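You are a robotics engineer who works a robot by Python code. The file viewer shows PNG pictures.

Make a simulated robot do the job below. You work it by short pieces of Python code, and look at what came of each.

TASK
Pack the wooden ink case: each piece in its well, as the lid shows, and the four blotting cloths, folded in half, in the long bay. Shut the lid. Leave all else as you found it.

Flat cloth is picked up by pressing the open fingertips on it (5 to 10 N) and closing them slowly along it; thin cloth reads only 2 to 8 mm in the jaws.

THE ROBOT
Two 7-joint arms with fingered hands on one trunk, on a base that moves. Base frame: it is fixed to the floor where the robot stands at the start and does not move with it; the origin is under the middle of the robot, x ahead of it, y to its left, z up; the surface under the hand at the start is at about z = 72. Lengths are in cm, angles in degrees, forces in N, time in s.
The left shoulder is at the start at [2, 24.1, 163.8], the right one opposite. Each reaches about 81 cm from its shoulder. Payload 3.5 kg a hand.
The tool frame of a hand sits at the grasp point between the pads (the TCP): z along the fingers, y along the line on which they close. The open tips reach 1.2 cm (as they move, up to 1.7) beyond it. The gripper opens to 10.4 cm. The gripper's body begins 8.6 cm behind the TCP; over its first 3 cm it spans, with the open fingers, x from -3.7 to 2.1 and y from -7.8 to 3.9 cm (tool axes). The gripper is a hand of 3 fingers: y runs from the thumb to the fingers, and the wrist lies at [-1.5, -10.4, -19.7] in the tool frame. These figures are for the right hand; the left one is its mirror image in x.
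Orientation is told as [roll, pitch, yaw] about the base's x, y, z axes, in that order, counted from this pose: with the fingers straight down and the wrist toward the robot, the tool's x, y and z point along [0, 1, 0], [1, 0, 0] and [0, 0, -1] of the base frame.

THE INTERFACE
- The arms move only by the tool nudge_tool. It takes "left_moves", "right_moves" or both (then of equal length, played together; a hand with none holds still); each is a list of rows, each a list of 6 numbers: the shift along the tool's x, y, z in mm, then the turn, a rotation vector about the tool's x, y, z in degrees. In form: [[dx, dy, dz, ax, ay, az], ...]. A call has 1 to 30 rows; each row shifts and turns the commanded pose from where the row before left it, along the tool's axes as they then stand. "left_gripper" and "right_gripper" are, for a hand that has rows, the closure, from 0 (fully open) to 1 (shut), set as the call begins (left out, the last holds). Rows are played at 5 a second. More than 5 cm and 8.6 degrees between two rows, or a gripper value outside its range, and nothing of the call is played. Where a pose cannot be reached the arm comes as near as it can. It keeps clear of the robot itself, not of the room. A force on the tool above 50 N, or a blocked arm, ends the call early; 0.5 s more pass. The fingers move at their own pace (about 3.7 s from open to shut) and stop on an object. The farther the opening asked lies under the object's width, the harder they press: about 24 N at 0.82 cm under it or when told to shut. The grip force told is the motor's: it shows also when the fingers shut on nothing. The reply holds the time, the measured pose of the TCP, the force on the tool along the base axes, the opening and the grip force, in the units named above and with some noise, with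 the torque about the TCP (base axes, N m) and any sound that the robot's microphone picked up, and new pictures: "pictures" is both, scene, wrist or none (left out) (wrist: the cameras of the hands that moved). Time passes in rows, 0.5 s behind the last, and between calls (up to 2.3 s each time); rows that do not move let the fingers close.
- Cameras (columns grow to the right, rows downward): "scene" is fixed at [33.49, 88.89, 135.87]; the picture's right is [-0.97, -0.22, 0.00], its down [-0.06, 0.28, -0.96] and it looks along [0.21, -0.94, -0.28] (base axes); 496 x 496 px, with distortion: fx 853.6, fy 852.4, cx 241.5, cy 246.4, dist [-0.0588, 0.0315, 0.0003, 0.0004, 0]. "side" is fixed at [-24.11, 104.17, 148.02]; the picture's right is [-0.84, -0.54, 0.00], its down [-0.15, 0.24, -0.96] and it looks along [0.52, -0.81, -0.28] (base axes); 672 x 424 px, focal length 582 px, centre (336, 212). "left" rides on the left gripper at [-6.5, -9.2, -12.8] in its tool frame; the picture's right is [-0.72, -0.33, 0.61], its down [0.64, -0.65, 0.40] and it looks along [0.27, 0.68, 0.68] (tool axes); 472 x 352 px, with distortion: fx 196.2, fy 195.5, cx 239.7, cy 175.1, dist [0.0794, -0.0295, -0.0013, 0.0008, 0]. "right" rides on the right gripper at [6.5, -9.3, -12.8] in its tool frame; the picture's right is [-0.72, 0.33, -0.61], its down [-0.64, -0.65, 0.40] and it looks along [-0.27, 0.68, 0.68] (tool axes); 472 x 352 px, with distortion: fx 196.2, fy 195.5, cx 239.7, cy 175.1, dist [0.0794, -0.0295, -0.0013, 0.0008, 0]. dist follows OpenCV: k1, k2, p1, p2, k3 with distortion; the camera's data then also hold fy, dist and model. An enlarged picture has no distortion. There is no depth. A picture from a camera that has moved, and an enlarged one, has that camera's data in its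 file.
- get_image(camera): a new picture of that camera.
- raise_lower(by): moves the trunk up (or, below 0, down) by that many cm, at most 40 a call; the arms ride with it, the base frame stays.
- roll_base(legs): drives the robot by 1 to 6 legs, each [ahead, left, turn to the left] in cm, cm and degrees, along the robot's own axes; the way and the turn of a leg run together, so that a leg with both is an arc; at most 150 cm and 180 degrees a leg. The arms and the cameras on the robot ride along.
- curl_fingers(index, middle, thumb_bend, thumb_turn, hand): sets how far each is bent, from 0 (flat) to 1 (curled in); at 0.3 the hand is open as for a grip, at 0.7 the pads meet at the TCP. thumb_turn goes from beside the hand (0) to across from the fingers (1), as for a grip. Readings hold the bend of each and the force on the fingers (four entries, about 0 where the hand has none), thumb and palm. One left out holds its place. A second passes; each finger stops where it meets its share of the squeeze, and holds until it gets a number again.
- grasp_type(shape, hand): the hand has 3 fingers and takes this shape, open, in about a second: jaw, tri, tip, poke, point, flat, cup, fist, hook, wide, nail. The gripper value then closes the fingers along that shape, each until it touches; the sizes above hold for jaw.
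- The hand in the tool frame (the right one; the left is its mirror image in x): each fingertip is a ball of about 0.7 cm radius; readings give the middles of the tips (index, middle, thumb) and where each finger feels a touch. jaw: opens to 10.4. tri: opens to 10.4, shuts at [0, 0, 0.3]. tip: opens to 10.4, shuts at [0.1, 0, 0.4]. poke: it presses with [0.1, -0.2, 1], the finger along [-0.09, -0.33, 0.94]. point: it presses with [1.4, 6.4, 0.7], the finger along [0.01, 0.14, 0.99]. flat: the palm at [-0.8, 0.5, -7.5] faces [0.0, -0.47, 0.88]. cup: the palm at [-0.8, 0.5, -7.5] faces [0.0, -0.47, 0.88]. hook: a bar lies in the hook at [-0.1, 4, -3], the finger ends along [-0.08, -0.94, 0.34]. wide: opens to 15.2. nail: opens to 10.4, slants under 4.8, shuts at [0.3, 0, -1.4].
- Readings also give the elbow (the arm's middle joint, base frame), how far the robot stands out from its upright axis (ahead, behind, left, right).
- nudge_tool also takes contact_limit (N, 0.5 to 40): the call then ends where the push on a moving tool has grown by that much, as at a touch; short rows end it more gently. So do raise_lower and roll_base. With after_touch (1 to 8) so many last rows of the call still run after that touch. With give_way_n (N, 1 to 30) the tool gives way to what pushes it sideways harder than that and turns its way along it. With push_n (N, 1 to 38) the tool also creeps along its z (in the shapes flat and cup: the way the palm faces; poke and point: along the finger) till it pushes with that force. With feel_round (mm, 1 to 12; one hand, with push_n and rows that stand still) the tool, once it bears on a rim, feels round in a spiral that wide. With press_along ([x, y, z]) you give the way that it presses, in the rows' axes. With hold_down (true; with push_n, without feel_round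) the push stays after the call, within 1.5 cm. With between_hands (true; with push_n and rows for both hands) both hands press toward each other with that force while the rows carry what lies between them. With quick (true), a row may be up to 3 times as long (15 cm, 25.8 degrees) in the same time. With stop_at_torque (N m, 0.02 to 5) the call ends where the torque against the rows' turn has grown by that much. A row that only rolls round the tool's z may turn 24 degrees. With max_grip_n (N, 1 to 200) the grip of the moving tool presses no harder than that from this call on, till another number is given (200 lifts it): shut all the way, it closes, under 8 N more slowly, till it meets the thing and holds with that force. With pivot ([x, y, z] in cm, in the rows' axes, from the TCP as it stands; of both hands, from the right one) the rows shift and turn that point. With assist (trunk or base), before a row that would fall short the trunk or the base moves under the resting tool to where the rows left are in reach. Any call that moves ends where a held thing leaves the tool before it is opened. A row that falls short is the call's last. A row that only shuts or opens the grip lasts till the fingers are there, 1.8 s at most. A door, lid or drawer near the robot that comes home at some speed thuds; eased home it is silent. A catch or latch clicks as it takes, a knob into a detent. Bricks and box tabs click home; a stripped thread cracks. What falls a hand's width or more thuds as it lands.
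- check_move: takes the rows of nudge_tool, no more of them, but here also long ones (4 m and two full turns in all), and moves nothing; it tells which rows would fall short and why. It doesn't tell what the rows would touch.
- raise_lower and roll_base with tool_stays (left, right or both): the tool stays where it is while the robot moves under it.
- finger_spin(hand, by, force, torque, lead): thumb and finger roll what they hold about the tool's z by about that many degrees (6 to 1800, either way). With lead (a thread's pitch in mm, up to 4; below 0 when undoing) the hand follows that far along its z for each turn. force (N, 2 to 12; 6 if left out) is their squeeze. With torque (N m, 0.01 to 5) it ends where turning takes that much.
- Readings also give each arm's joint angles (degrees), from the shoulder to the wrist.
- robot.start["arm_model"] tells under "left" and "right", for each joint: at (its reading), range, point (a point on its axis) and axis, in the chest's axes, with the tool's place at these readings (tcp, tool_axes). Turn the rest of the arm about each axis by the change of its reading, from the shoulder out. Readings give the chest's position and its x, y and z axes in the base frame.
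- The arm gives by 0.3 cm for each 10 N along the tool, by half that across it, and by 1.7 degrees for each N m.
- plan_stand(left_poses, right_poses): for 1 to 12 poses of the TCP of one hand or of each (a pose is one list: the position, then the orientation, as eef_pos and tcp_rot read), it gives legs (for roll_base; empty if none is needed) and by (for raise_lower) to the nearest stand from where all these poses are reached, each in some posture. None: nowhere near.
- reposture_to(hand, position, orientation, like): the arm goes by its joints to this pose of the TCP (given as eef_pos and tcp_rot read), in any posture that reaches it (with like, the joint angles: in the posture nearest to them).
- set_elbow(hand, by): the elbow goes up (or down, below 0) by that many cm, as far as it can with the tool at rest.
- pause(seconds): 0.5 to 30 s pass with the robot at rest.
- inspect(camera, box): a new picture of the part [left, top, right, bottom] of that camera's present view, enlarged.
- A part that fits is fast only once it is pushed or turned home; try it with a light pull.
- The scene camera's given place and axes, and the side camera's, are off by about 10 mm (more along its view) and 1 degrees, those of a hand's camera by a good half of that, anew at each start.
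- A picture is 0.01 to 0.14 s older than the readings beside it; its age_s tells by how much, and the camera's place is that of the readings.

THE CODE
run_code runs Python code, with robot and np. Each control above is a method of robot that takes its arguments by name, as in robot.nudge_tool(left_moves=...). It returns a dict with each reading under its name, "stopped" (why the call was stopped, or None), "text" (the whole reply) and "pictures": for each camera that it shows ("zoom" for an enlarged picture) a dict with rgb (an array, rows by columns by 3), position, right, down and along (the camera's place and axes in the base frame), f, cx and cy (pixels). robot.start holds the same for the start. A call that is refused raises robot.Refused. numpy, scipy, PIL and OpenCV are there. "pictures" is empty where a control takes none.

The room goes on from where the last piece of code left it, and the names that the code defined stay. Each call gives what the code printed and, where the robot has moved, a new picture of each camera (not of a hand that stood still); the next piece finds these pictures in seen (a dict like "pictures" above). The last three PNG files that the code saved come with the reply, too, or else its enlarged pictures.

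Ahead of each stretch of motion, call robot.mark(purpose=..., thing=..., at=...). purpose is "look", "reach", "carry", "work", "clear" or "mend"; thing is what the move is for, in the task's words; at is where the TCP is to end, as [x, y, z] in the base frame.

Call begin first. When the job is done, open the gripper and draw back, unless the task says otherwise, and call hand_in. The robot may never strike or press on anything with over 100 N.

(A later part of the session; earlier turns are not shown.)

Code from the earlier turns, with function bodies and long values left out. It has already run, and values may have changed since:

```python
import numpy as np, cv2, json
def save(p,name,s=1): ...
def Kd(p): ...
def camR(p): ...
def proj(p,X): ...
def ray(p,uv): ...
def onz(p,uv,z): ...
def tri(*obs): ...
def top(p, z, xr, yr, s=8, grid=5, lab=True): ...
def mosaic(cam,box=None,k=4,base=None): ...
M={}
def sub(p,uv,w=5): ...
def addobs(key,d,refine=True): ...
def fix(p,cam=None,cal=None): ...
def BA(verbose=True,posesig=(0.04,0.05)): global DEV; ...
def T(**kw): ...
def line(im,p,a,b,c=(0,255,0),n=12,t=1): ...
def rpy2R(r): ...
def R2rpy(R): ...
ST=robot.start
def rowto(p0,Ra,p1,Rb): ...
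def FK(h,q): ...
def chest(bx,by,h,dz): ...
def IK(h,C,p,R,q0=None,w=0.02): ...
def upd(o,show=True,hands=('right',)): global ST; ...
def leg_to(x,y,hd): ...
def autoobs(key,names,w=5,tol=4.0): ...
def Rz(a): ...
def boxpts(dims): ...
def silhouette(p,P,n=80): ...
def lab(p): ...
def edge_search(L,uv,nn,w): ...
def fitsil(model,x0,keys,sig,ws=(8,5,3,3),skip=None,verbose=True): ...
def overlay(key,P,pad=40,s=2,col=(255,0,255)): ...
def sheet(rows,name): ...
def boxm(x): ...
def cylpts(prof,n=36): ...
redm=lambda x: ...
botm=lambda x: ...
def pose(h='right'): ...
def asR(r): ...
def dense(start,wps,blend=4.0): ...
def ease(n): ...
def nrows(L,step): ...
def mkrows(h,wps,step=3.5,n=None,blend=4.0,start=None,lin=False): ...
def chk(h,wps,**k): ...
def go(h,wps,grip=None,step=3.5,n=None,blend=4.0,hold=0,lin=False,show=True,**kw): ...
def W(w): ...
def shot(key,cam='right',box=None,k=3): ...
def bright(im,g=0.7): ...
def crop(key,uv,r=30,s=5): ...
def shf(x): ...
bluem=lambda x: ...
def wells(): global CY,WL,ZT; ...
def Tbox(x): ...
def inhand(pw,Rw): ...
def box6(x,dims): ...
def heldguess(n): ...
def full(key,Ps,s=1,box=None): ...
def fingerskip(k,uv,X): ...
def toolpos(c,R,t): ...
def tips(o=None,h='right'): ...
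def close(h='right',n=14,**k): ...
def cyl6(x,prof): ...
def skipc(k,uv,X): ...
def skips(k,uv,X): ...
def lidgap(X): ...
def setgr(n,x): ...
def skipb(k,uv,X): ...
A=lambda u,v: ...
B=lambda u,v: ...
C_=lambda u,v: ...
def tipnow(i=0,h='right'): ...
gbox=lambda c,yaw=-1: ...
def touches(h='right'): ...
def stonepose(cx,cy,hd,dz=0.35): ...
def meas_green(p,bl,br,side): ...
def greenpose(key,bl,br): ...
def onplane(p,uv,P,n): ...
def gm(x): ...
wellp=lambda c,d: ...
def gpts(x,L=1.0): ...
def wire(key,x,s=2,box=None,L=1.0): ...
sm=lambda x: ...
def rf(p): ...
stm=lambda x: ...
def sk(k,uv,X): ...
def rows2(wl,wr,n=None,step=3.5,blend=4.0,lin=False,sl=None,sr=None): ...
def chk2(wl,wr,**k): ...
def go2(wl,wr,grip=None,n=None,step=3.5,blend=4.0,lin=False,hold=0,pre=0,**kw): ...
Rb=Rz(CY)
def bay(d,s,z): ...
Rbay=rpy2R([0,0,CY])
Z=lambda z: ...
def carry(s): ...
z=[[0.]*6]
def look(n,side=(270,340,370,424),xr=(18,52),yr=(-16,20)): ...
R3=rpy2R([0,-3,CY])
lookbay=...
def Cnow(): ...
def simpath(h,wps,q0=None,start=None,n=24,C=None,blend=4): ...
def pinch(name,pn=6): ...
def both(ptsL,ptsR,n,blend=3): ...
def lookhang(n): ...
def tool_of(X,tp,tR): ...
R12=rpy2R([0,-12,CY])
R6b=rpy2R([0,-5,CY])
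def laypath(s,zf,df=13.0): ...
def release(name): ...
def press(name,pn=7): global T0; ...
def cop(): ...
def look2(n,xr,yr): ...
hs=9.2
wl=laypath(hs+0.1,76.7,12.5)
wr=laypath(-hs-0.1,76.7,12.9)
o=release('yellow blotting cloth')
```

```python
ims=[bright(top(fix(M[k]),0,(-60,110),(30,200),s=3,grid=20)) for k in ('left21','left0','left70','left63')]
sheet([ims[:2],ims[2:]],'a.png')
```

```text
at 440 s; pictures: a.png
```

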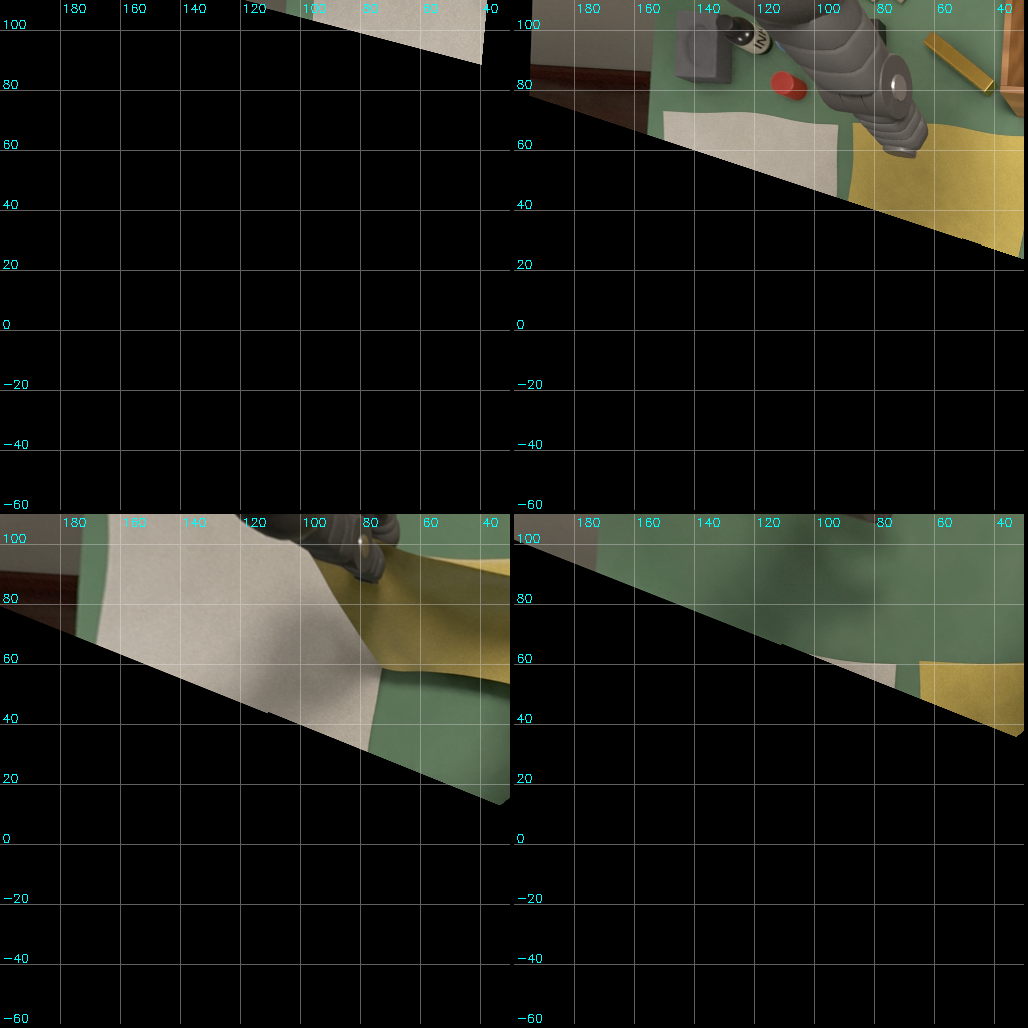

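```python
PL=np.array([38.12+1.2,64.7,0]);PR=np.array([36.47-0.2,46.1,0])
robot.mark(purpose='reach',thing='white blotting cloth',at=[36.3,46.1,73.3])
o=robot.roll_base(legs=[leg_to(-5.0,55.5,-4.8)]);upd(o,True,('left','right'));print(o['robot x, y, heading'],o['stands out'])
RpL=rpy2R([0,-0.5,-6]);RpR=rpy2R([0,0.05,-6])
wl=[(PL+[6,-2,82],RpL),(PL+Z(76.5),RpL),(PL+Z(73.9),RpL)];wr=[(PR+[6,-2,82],RpR),(PR+Z(76.5),RpR),(PR+Z(73.9),RpR)]
t=chk2(wl,wr,n=12)
if 'every row' in t and not o['stopped']:
    o=go2(wl,wr,grip=W(6.4),n=12);print(o['stands out'])
    look2(74,(20,54),(38,74))
```

```text
t 443.3 stopped None
left [53.77, 60.95, 86.48] [-0.1, -3.1, -3.3] F [-0.4, -0.3, 0.0] T [0.03, -0.06, 0.05] w 1.7 g 0.0 elbow [23.5, 82.1, 97.5] q [45.2, 11.7, -41.0, 91.2, 6.6, -82.2, 41.9]
right [53.07, 42.42, 86.54] [-0.1, -3.3, -3.1] F [-0.2, 0.6, -0.5] T [-0.09, -0.05, -0.03] w 1.67 g 0.0 elbow [19.6, 25.8, 97.9] q [46.6, 11.4, -41.5, 89.0, 8.5, -79.9, 39.7]
[-5.16, 56.42, -4.6] [64.0, 24.0, 35.0, 35.0]
12 every row is in reach
left fingertips at the last pose, as now bent (base frame): [[40.8, 63.9, 73.5], [41.0, 65.6, 73.5], [37.8, 64.9, 73.6]]
right fingertips at the last pose, as now bent (base frame): [[37.9, 46.5, 73.5], [37.7, 44.8, 73.5], [34.7, 46.2, 73.6]]
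t 446.1 stopped None
left [39.36, 64.74, 73.89] [-0.1, -0.4, -6.1] F [-0.3, 0.3, 0.5] T [-0.04, 0.0, 0.01] w 6.29 g 0.1 elbow [11.49, 89.2, 92.4] q [18.7, 23.9, -46.0, 108.1, -3.2, -72.7, 50.2]
right [36.27, 46.11, 73.89] [0.1, 0.2, -5.8] F [0.1, 0.2, 0.4] T [-0.07, 0.05, -0.01] w 6.36 g 0.1 elbow [7.2, 24.8, 91.3] q [20.2, 15.9, -52.0, 105.6, -10.3, -79.2, 56.2]
[51.0, 24.0, 42.0, 37.0]
at 446 s; pictures: scene, right, left, side, a.png, b.png, c.png
```

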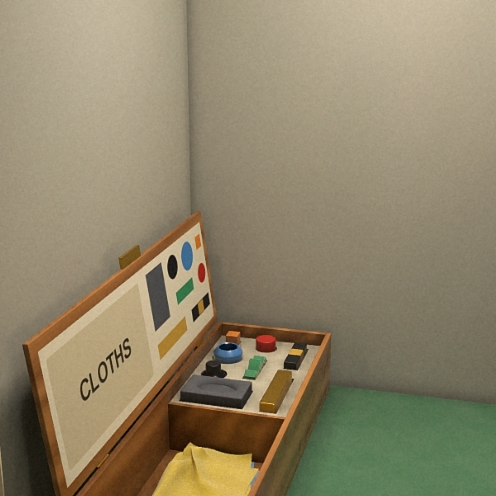

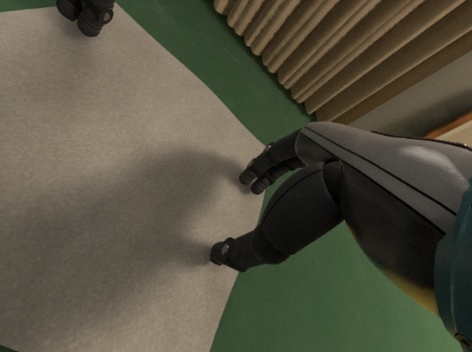

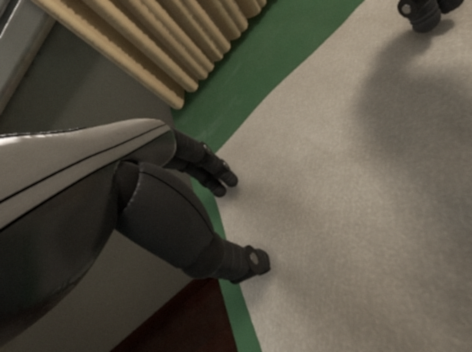

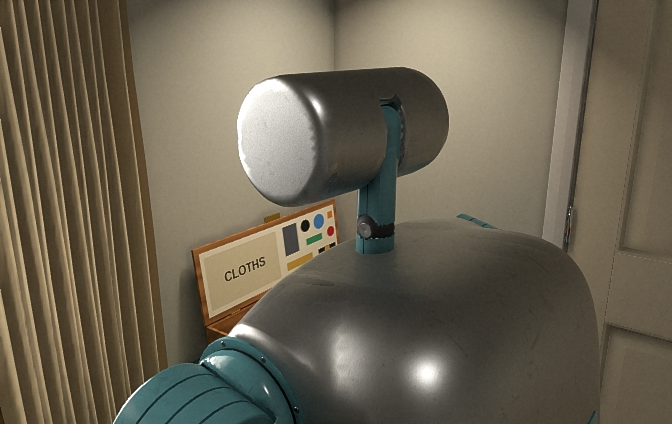

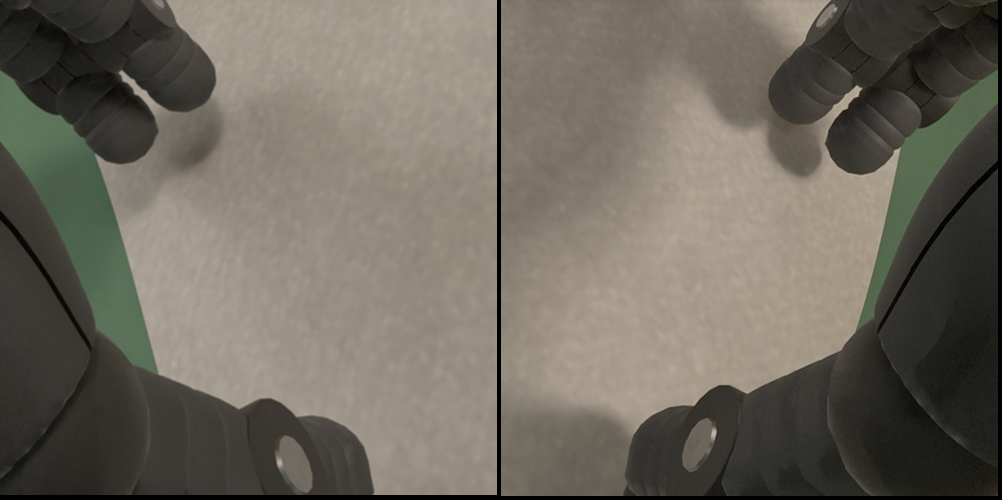

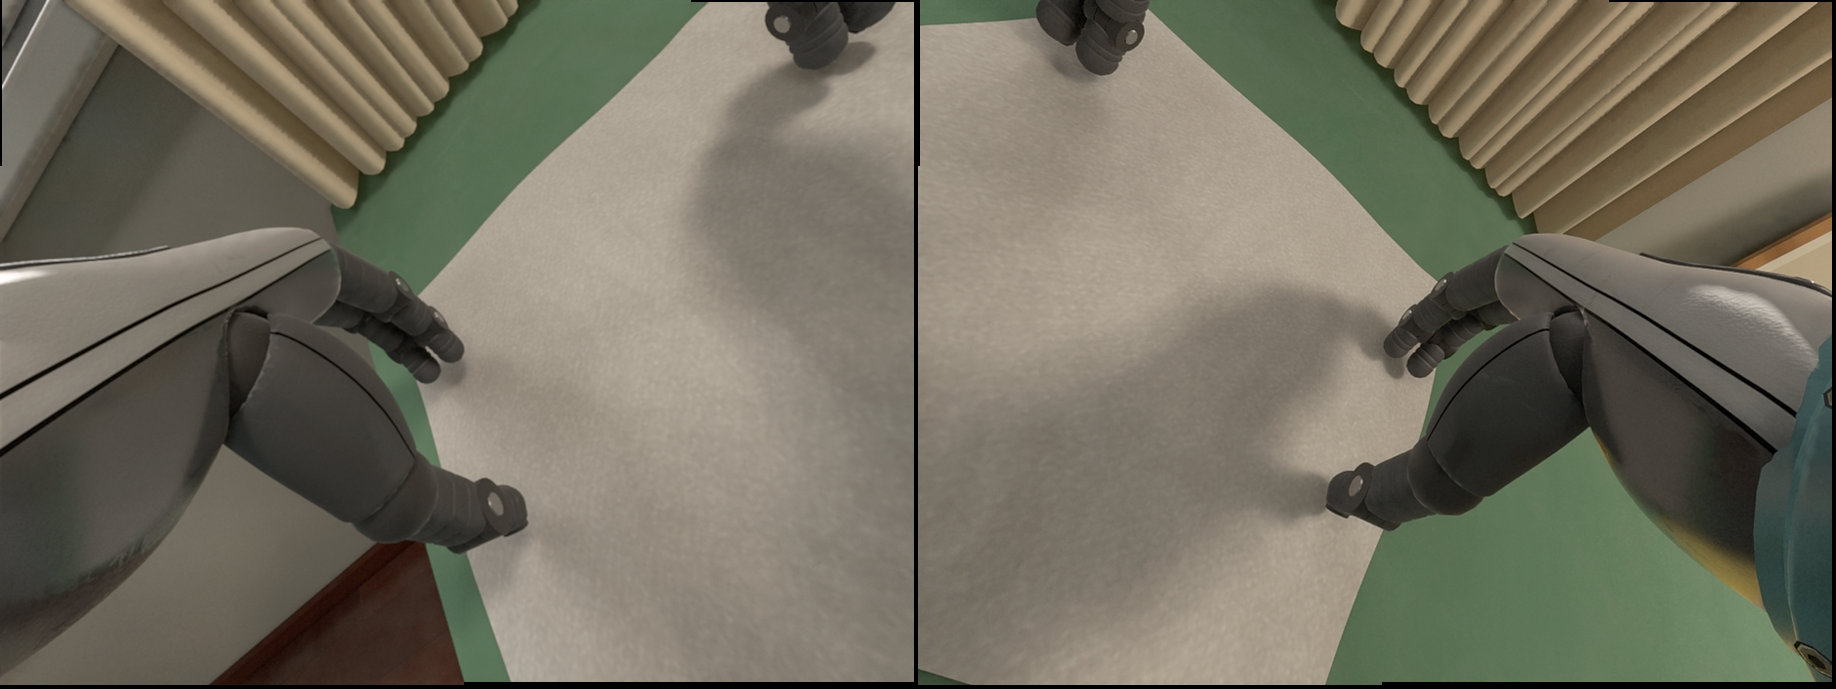

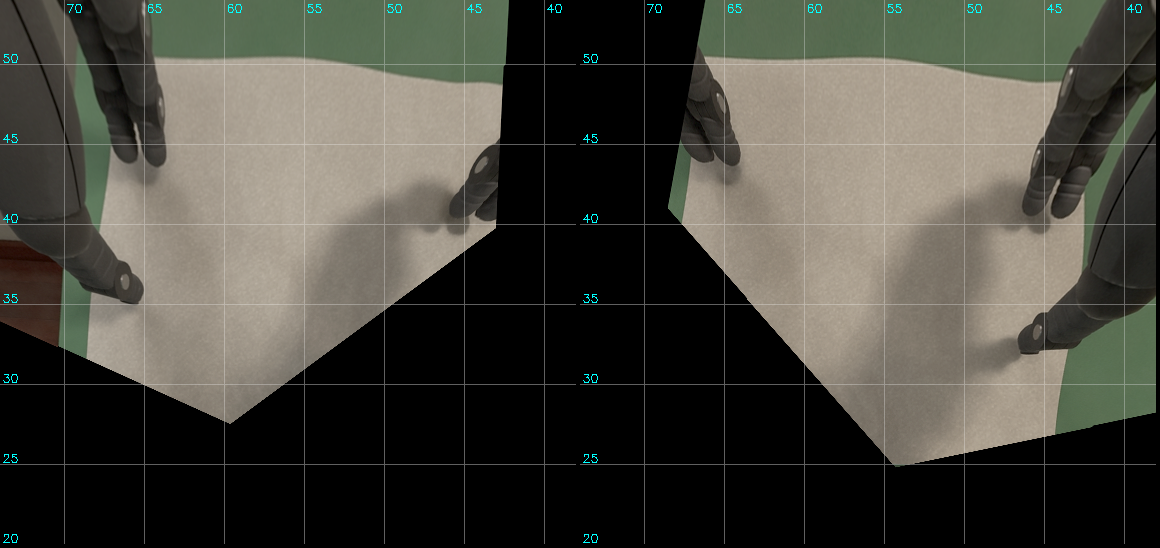

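```python
import inspect as _i
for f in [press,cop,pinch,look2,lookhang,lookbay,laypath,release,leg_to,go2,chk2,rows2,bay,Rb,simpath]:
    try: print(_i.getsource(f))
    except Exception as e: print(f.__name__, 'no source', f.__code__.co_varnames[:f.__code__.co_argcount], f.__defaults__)
print(pose('left'),pose('right'))
print(Rbay)
print(ST.keys())
```

```text
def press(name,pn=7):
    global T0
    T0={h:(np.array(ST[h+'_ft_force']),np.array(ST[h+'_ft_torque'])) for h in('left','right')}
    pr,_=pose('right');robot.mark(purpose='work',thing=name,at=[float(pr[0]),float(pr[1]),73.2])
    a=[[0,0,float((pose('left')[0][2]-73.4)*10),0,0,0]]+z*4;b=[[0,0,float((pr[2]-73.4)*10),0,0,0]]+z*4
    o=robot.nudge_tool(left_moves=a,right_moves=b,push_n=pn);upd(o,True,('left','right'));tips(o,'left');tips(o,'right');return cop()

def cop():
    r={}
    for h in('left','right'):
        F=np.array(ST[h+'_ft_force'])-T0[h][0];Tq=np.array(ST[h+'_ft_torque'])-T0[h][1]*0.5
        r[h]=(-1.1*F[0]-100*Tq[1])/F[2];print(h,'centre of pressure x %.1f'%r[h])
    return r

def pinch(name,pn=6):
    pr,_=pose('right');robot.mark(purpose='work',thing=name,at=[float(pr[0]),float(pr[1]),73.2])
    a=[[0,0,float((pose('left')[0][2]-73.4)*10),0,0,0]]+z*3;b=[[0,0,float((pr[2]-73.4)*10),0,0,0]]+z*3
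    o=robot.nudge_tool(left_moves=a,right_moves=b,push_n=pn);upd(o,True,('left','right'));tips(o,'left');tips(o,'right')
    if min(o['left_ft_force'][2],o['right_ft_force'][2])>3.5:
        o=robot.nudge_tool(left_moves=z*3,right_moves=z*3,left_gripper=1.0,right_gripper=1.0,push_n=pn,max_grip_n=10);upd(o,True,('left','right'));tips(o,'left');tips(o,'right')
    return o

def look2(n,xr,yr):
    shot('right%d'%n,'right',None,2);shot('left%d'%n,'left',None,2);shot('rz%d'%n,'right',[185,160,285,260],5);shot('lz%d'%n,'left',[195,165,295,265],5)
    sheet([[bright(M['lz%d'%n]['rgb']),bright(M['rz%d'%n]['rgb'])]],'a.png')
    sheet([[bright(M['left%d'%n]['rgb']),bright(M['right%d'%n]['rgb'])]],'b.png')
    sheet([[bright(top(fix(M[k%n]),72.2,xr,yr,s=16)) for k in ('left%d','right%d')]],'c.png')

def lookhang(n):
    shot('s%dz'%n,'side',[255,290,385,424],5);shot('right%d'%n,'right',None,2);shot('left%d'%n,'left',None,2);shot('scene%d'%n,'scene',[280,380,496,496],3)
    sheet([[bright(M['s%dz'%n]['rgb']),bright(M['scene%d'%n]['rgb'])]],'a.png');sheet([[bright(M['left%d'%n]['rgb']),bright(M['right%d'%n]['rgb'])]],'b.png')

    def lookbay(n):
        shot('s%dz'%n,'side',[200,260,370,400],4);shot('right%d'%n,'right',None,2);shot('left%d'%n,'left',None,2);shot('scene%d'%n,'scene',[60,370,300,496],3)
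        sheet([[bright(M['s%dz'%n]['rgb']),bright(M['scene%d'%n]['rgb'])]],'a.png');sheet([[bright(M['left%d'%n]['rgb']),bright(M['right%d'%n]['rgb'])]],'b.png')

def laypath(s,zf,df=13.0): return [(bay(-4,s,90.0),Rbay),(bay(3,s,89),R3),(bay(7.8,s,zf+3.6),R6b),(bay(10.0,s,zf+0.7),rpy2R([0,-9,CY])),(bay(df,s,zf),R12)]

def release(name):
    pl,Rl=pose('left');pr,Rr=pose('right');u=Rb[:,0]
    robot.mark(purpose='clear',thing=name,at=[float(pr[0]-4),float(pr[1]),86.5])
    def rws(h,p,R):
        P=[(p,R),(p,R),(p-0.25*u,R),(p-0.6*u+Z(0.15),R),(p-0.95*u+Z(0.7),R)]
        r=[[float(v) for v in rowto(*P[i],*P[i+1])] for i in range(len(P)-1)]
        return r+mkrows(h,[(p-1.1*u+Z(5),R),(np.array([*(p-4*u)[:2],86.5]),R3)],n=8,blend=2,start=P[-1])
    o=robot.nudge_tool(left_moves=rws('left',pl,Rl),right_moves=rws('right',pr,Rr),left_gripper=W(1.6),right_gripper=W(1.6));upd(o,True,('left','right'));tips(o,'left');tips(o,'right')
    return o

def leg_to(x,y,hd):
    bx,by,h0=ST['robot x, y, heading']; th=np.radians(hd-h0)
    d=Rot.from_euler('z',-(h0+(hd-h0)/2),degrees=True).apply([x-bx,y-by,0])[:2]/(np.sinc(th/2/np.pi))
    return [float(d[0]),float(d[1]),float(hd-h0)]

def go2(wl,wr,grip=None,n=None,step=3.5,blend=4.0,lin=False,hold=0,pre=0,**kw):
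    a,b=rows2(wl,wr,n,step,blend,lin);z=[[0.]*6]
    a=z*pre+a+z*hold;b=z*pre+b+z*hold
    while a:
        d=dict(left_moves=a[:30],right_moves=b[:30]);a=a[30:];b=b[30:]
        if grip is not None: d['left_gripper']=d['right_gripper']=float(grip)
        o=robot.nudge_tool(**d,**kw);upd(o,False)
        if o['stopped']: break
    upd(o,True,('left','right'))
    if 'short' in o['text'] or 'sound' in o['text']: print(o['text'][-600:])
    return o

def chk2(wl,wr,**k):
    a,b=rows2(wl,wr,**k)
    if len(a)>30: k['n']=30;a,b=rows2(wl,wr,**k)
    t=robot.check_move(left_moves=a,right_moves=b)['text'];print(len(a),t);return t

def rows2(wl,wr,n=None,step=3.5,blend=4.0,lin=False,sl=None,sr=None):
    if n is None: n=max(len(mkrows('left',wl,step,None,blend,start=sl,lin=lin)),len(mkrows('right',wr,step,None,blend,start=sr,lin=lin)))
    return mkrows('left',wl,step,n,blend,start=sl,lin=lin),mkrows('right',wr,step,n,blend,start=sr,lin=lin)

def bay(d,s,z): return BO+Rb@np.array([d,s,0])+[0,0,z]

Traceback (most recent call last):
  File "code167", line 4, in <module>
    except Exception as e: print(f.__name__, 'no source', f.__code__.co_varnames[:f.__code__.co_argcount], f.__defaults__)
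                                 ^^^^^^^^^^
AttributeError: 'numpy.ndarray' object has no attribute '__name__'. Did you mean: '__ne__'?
at 446 s; pictures: none, as the robot has not moved
```

```python
print(pose('left')[0],pose('right')[0],R2rpy(Rbay),R2rpy(R3),R2rpy(R6b),R2rpy(R12))
c_=press('white blotting cloth')
```

```text
[39.36 64.74 73.89] [36.27 46.11 73.89] [ 0.    0.   -3.57] [ 0.   -3.   -3.57] [ 0.   -5.   -3.57] [ -0.   -12.    -3.57]
t 447.6 stopped None
left [39.41, 64.69, 73.2] [-0.1, -0.6, -6.0] F [-1.4, 1.7, 6.7] T [0.03, -0.07, 0.01] w 6.29 g 0.0 elbow [11.4, 89.1, 92.29] q [18.4, 23.6, -46.1, 106.6, -3.9, -71.1, 50.5]
right [36.3, 46.07, 73.19] [0.1, -0.2, -5.9] F [-1.4, -1.1, 7.1] T [-0.14, -0.11, -0.06] w 6.36 g 0.0 elbow [7.0, 24.91, 91.3] q [19.8, 15.8, -52.1, 104.2, -11.1, -77.6, 56.7]
[[-0.67, 3.77, 0.38], [1.11, 3.77, 0.4], [0.1, -4.19, 0.3]] [0.1, 0.0, 0.1, 0.0, 0.0, 0.1] None [0.46, 0.46, 0.45, 1.0]
[[0.63, 3.95, 0.44], [-1.12, 3.88, 0.46], [0.07, -4.12, 0.33]] [0.0, 0.1, 0.1, 0.0, 0.0, 0.0] None [0.46, 0.46, 0.46, 0.99]
left centre of pressure x 1.3
right centre of pressure x 2.3
at 448 s; pictures: scene, right, left, side
```

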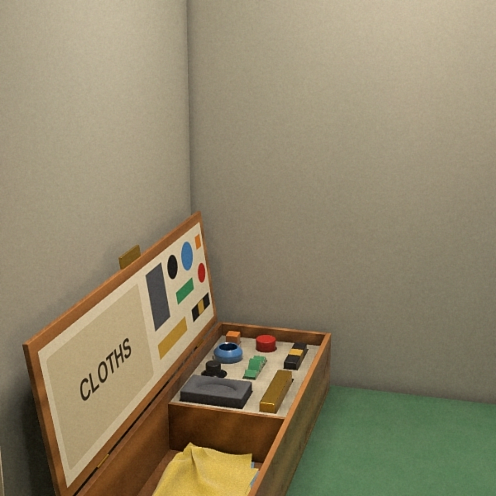

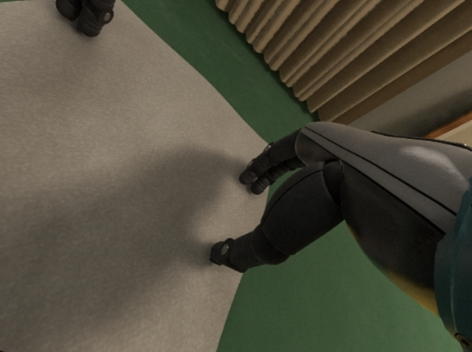

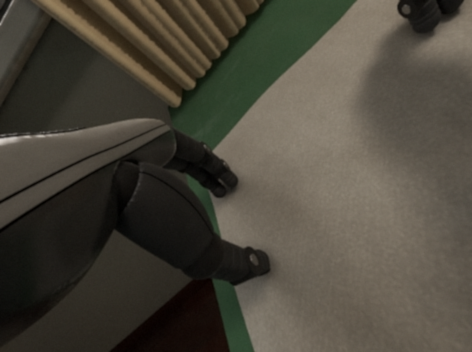

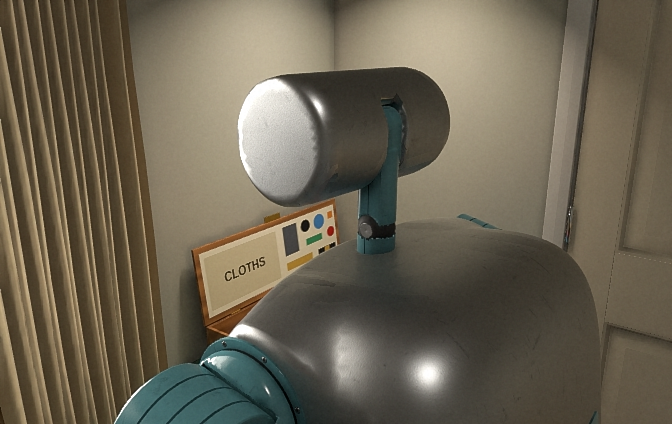

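```python
o=robot.nudge_tool(left_moves=[[0,0,0,-0.25,0,0]]+z*3,right_moves=[[0,0,0,-0.4,0,0]]+z*3,push_n=7);upd(o,True,('left','right'));c_=cop()
```

```text
t 448.7 stopped None
left [39.35, 64.73, 73.21] [-0.1, -0.5, -6.1] F [-2.2, 2.0, 6.8] T [0.01, 0.17, -0.03] w 6.46 g 0.0 elbow [11.4, 89.1, 92.29] q [18.4, 23.6, -46.1, 106.8, -3.8, -71.3, 50.4]
right [36.29, 46.07, 73.21] [0.0, -0.5, -5.9] F [-1.9, -1.0, 6.9] T [-0.13, -0.1, -0.02] w 6.32 g 0.2 elbow [6.9, 24.9, 91.2] q [19.7, 15.8, -52.2, 104.3, -11.6, -77.5, 56.9]
left centre of pressure x -2.4
right centre of pressure x 2.3
at 449 s; pictures: scene, side
```

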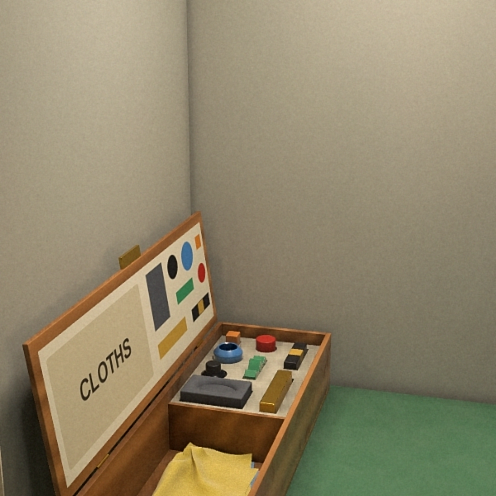

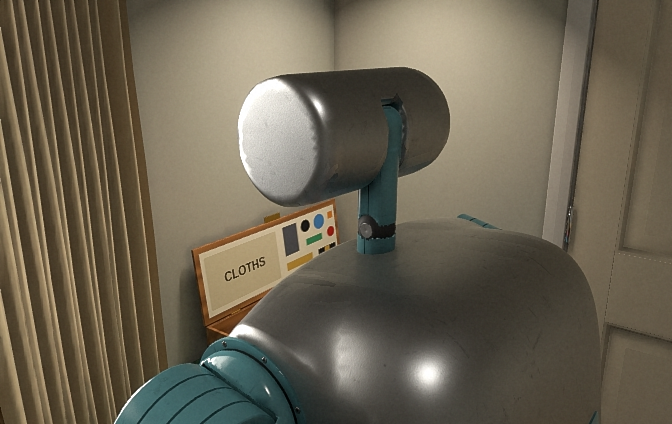

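```python
o=robot.nudge_tool(left_moves=[[0,0,0,0.1,0,0]]+z*3,right_moves=[[0,0,0,-0.4,0,0]]+z*3,push_n=7);upd(o,True,('left','right'));tips(o,'left');tips(o,'right');c_=cop()
```

```text
t 450.0 stopped None
left [39.36, 64.71, 73.21] [-0.1, -0.7, -6.2] F [-1.3, 1.2, 5.5] T [-0.05, 0.06, -0.12] w 6.29 g 0.0 elbow [11.4, 89.1, 92.29] q [18.4, 23.7, -46.1, 106.8, -3.9, -71.0, 50.4]
right [36.25, 46.14, 73.22] [0.1, -0.3, -5.8] F [-2.4, -0.1, 7.1] T [-0.04, 0.25, 0.02] w 6.15 g 4.2 elbow [6.9, 24.9, 91.2] q [19.7, 15.8, -52.1, 104.3, -11.3, -77.6, 56.7]
[[-0.67, 3.77, 0.38], [1.13, 3.86, 0.44], [-0.01, -4.0, 0.24]] [0.0, 0.0, 0.1, 0.1, 0.0, 0.1] None [0.46, 0.45, 0.46, 0.99]
[[0.61, 3.41, 0.43], [-1.12, 3.88, 0.46], [0.01, -3.88, 0.27]] [0.0, 0.0, 0.1, 0.0, 0.0, 0.0] None [0.49, 0.46, 0.45, 1.0]
left centre of pressure x -1.0
right centre of pressure x -2.9
at 450 s; pictures: scene, side
```

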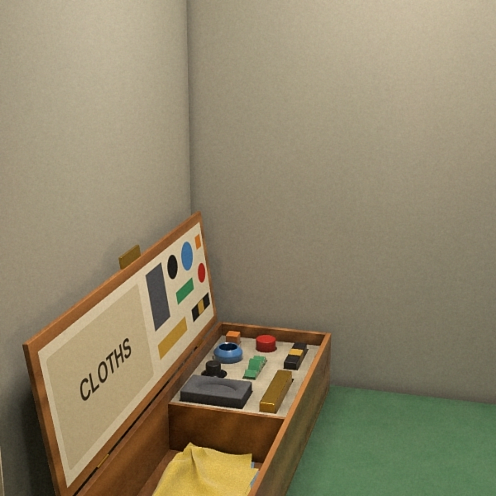

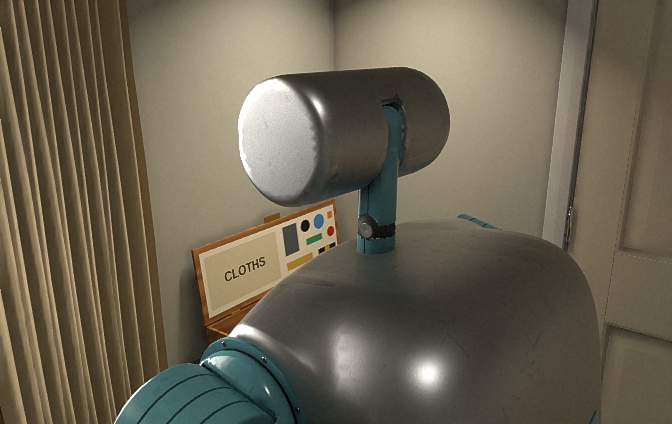

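```python
o=robot.nudge_tool(left_moves=z*3,right_moves=[[0,0,0,0.2,0,0]]+z*2,left_gripper=1.0,right_gripper=1.0,push_n=7,max_grip_n=10);upd(o,True,('left','right'));tips(o,'left');tips(o,'right')
look2(200,(20,54),(38,74))
```

```text
t 451.2 stopped None
left [39.44, 64.66, 73.22] [-0.2, -0.9, -6.1] F [1.4, -1.4, 5.6] T [0.04, -0.08, 0.05] w 5.1 g 0.0 elbow [11.3, 89.1, 92.2] q [18.3, 23.6, -46.1, 106.7, -4.1, -70.8, 50.6]
right [36.13, 46.18, 73.16] [0.1, -0.1, -5.8] F [-3.6, 0.1, 5.9] T [0.02, 0.2, 0.01] w 3.43 g 10.2 elbow [6.9, 25.0, 91.2] q [19.6, 15.7, -52.2, 104.4, -11.3, -77.7, 56.7]
[[-0.62, 2.38, 0.43], [1.06, 3.37, 0.35], [0.0, -3.93, 0.32]] [0.1, 0.0, 0.0, 0.0, 0.0, 0.0] None [0.57, 0.5, 0.48, 0.99]
[[0.56, 1.78, 0.28], [-1.07, 2.4, 0.21], [-0.08, -2.24, 0.22]] [0.1, 0.1, 0.1, 0.0, 0.1, 0.0] None [0.62, 0.58, 0.57, 1.0]
at 453 s; pictures: scene, right, left, side, a.png, b.png, c.png
```

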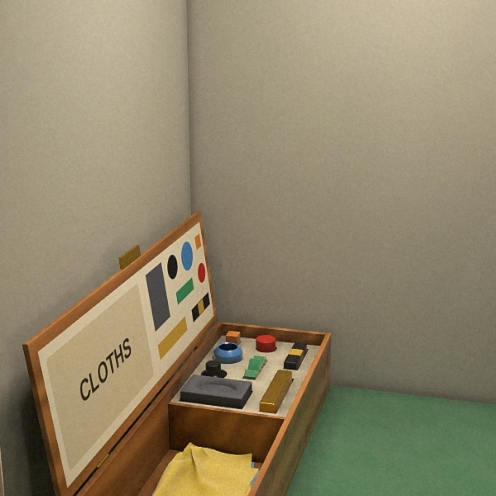

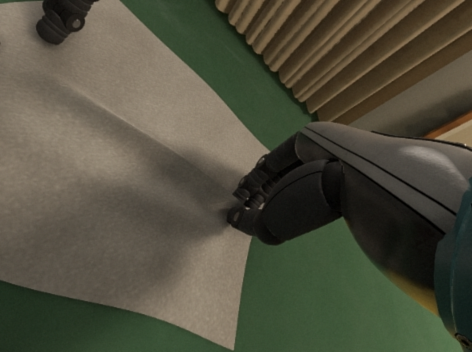

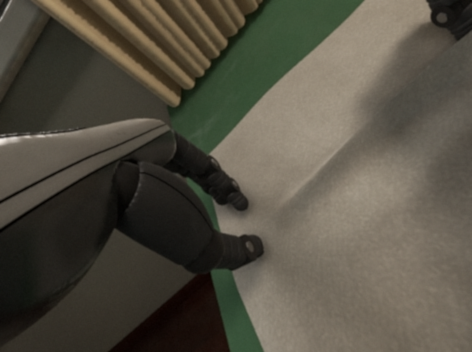

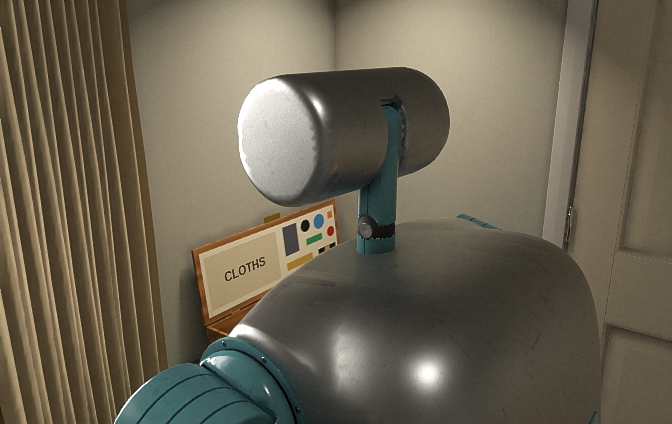

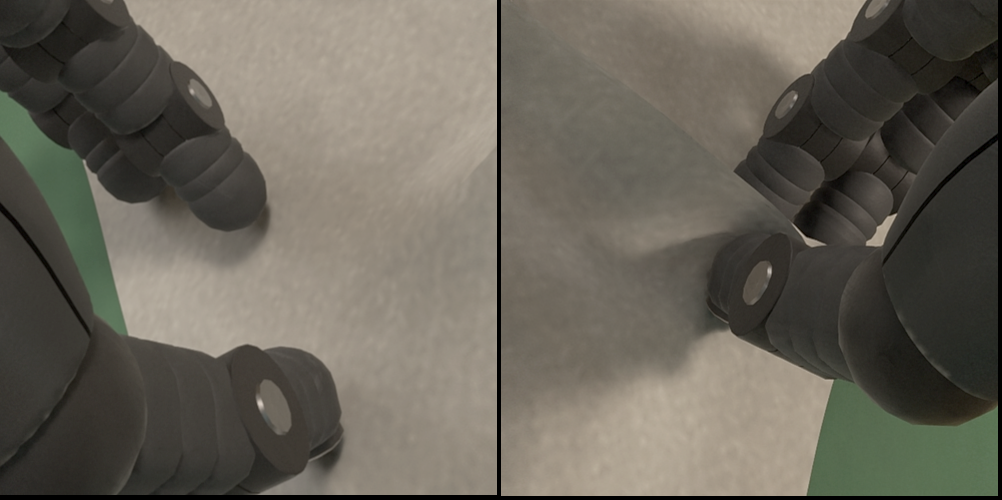

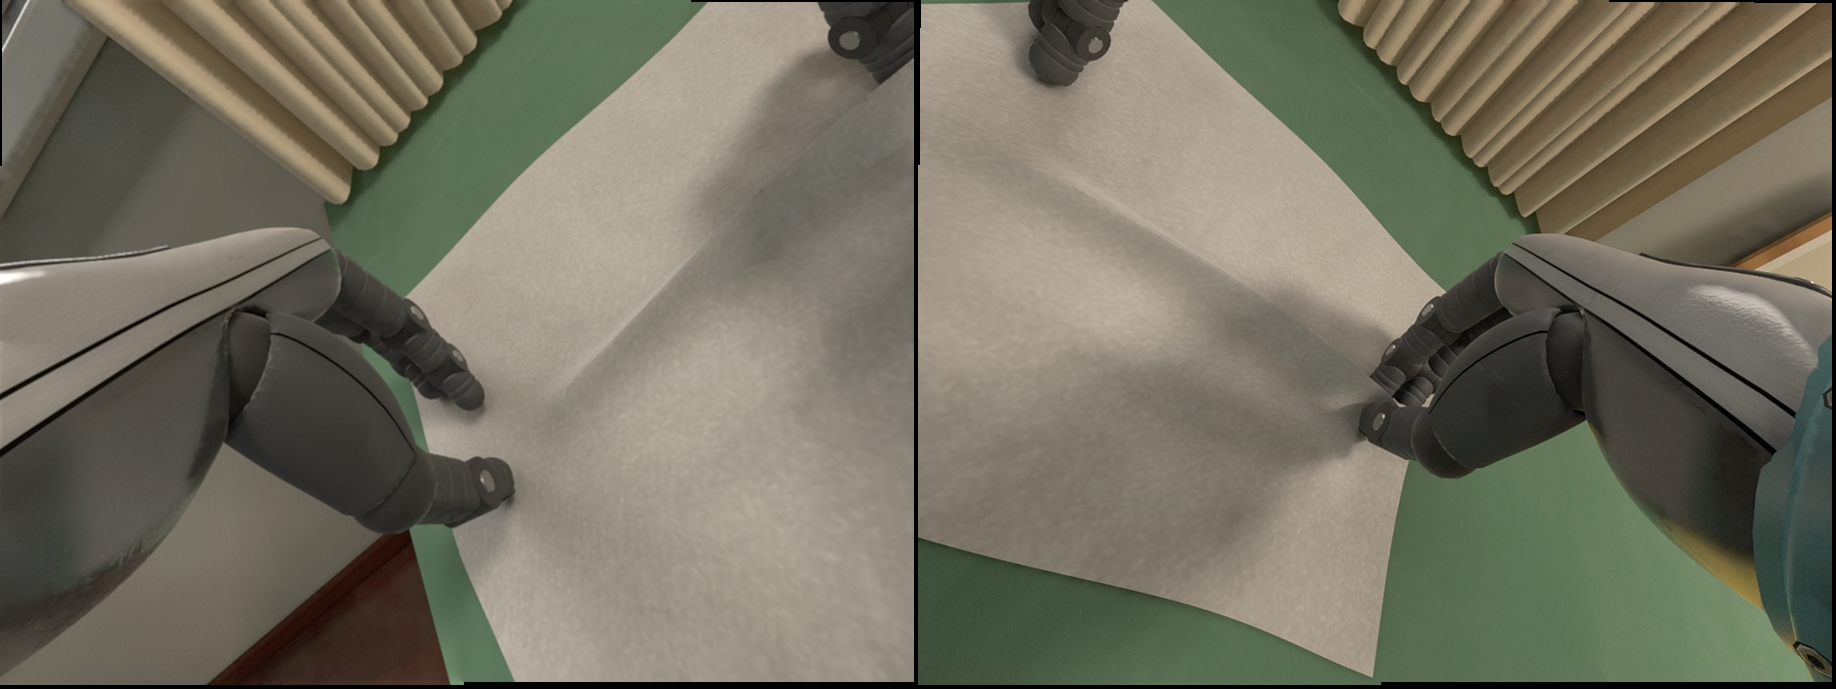

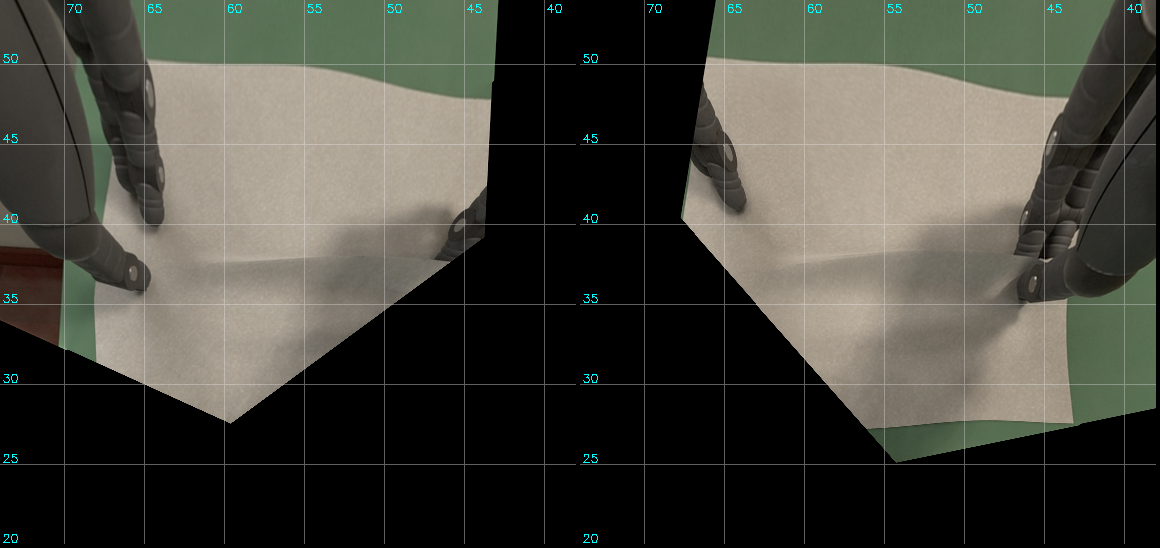

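```python
o=robot.nudge_tool(left_moves=z*3,right_moves=z*3,left_gripper=1.0,right_gripper=1.0,push_n=7,max_grip_n=10);upd(o,True,('left','right'));tips(o,'left');tips(o,'right')
look2(201,(20,54),(38,74))
```

```text
t 453.8 stopped None
left [39.6, 64.64, 73.32] [-0.2, -1.0, -6.1] F [3.4, -0.5, 5.6] T [-0.06, -0.16, -0.05] w 1.77 g 7.2 elbow [11.4, 89.1, 92.3] q [18.4, 23.6, -46.1, 106.8, -4.1, -70.8, 50.5]
right [36.41, 46.11, 73.09] [0.1, -0.8, -5.9] F [2.0, -0.2, 6.9] T [-0.03, 0.02, -0.01] w 1.12 g 9.9 elbow [6.9, 24.9, 91.2] q [19.5, 15.8, -52.3, 104.1, -12.0, -77.0, 57.1]
[[-0.59, -0.01, 0.35], [1.12, 1.43, 0.45], [-0.03, -3.2, 0.34]] [0.0, 0.0, 0.1, 0.0, 0.1, 0.0] None [0.71, 0.63, 0.55, 1.0]
[[0.54, 0.74, 0.28], [-1.13, 1.18, 0.36], [0.06, -0.79, 0.03]] [0.0, 0.0, 0.0, 0.0, 0.0, 0.0] None [0.7, 0.68, 0.66, 1.0]
at 454 s; pictures: scene, left, side, a.png, b.png, c.png
```

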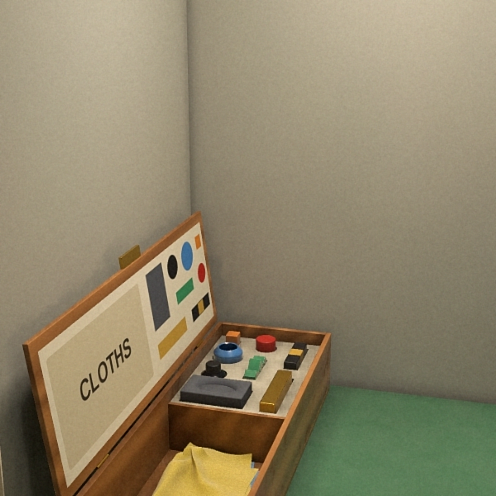

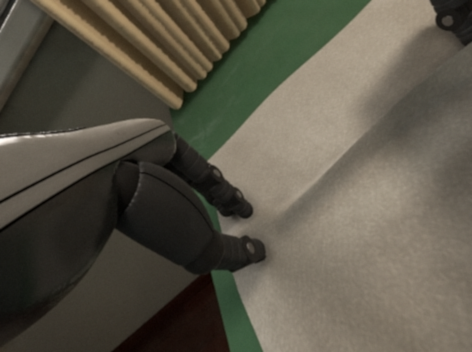

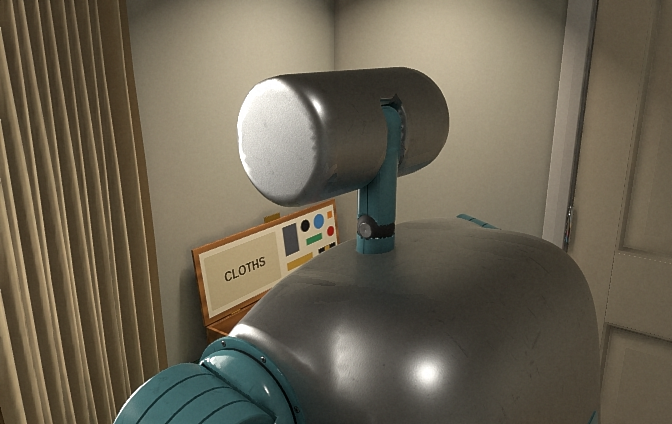

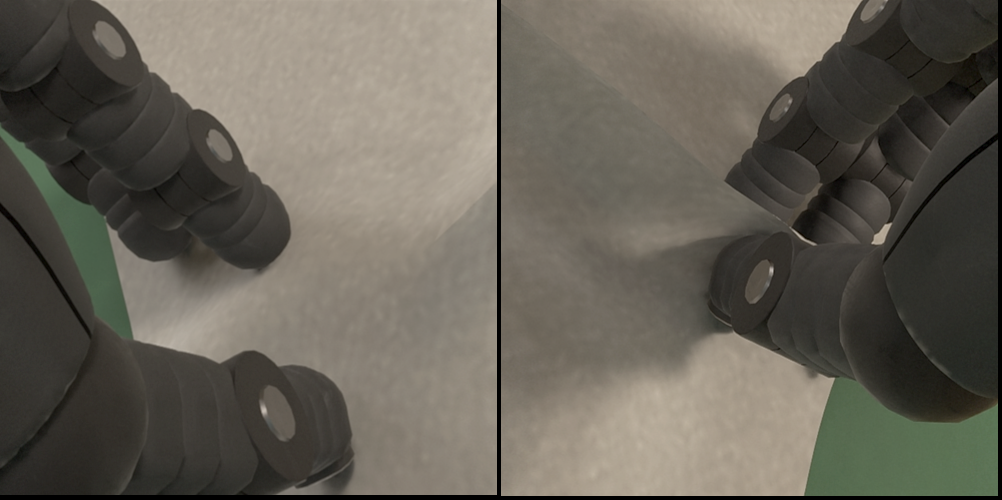

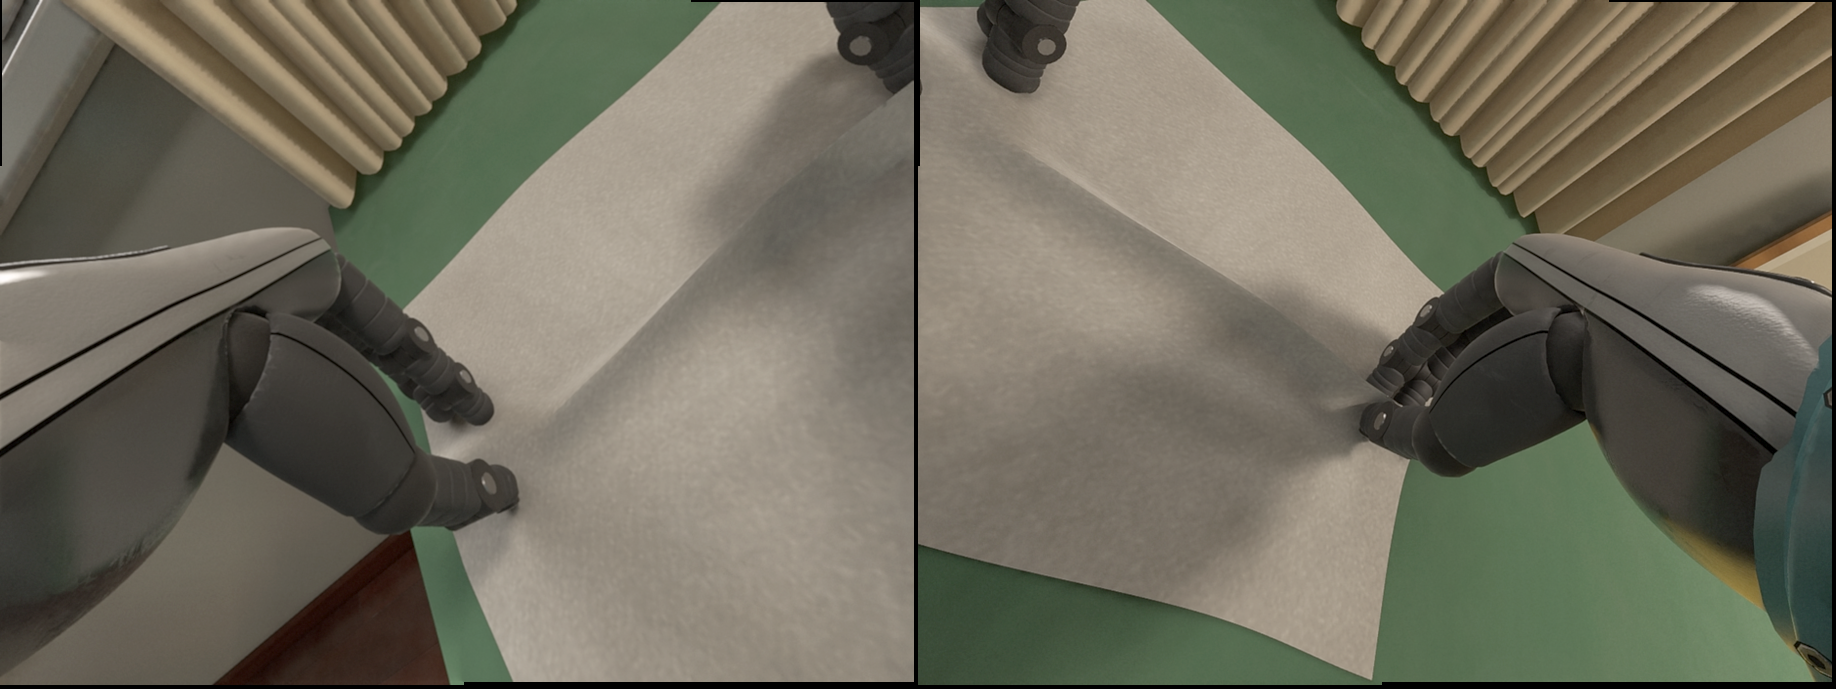

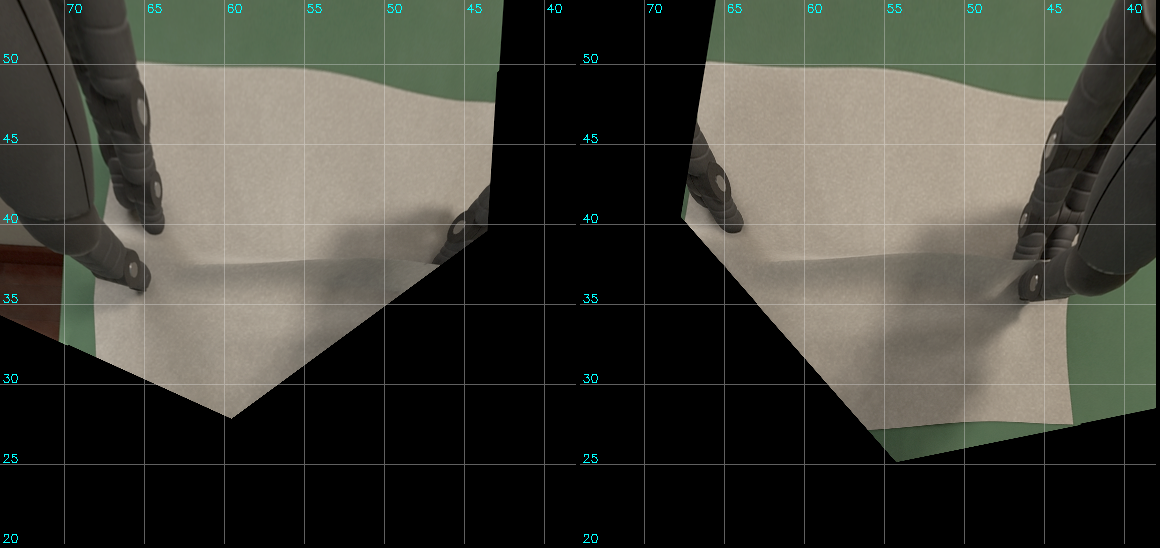

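```python
o=robot.nudge_tool(left_moves=z*6,left_gripper=1.0,push_n=5,max_grip_n=10);upd(o,True,('left','right'));tips(o,'left');tips(o,'right')
look2(202,(20,54),(38,74))
```

```text
t 455.3 stopped None
left [39.32, 64.68, 73.19] [-0.3, -0.6, -6.1] F [-0.3, -0.1, 4.5] T [-0.07, 0.06, 0.01] w 0.61 g 10.1 elbow [11.3, 89.1, 92.2] q [18.2, 23.7, -46.1, 106.9, -3.9, -71.0, 50.6]
right [36.39, 46.11, 73.09] [0.1, -0.9, -5.9] F [2.1, 0.1, 6.4] T [-0.07, -0.02, -0.03] w 1.12 g 10.0 elbow [6.9, 24.9, 91.2] q [19.5, 15.8, -52.3, 104.1, -12.0, -77.0, 57.1]
[[-0.65, -0.32, 0.23], [1.12, 0.39, 0.16], [0.01, -1.7, 0.18]] [0.0, 0.0, 0.1, 0.0, 0.0, 0.0] None [0.72, 0.71, 0.62, 1.0]
[[0.54, 0.74, 0.28], [-1.13, 1.18, 0.36], [0.06, -0.79, 0.03]] [0.0, 0.0, 0.0, 0.0, 0.0, 0.1] None [0.7, 0.68, 0.66, 1.0]
at 455 s; pictures: scene, left, side, a.png, b.png, c.png
```

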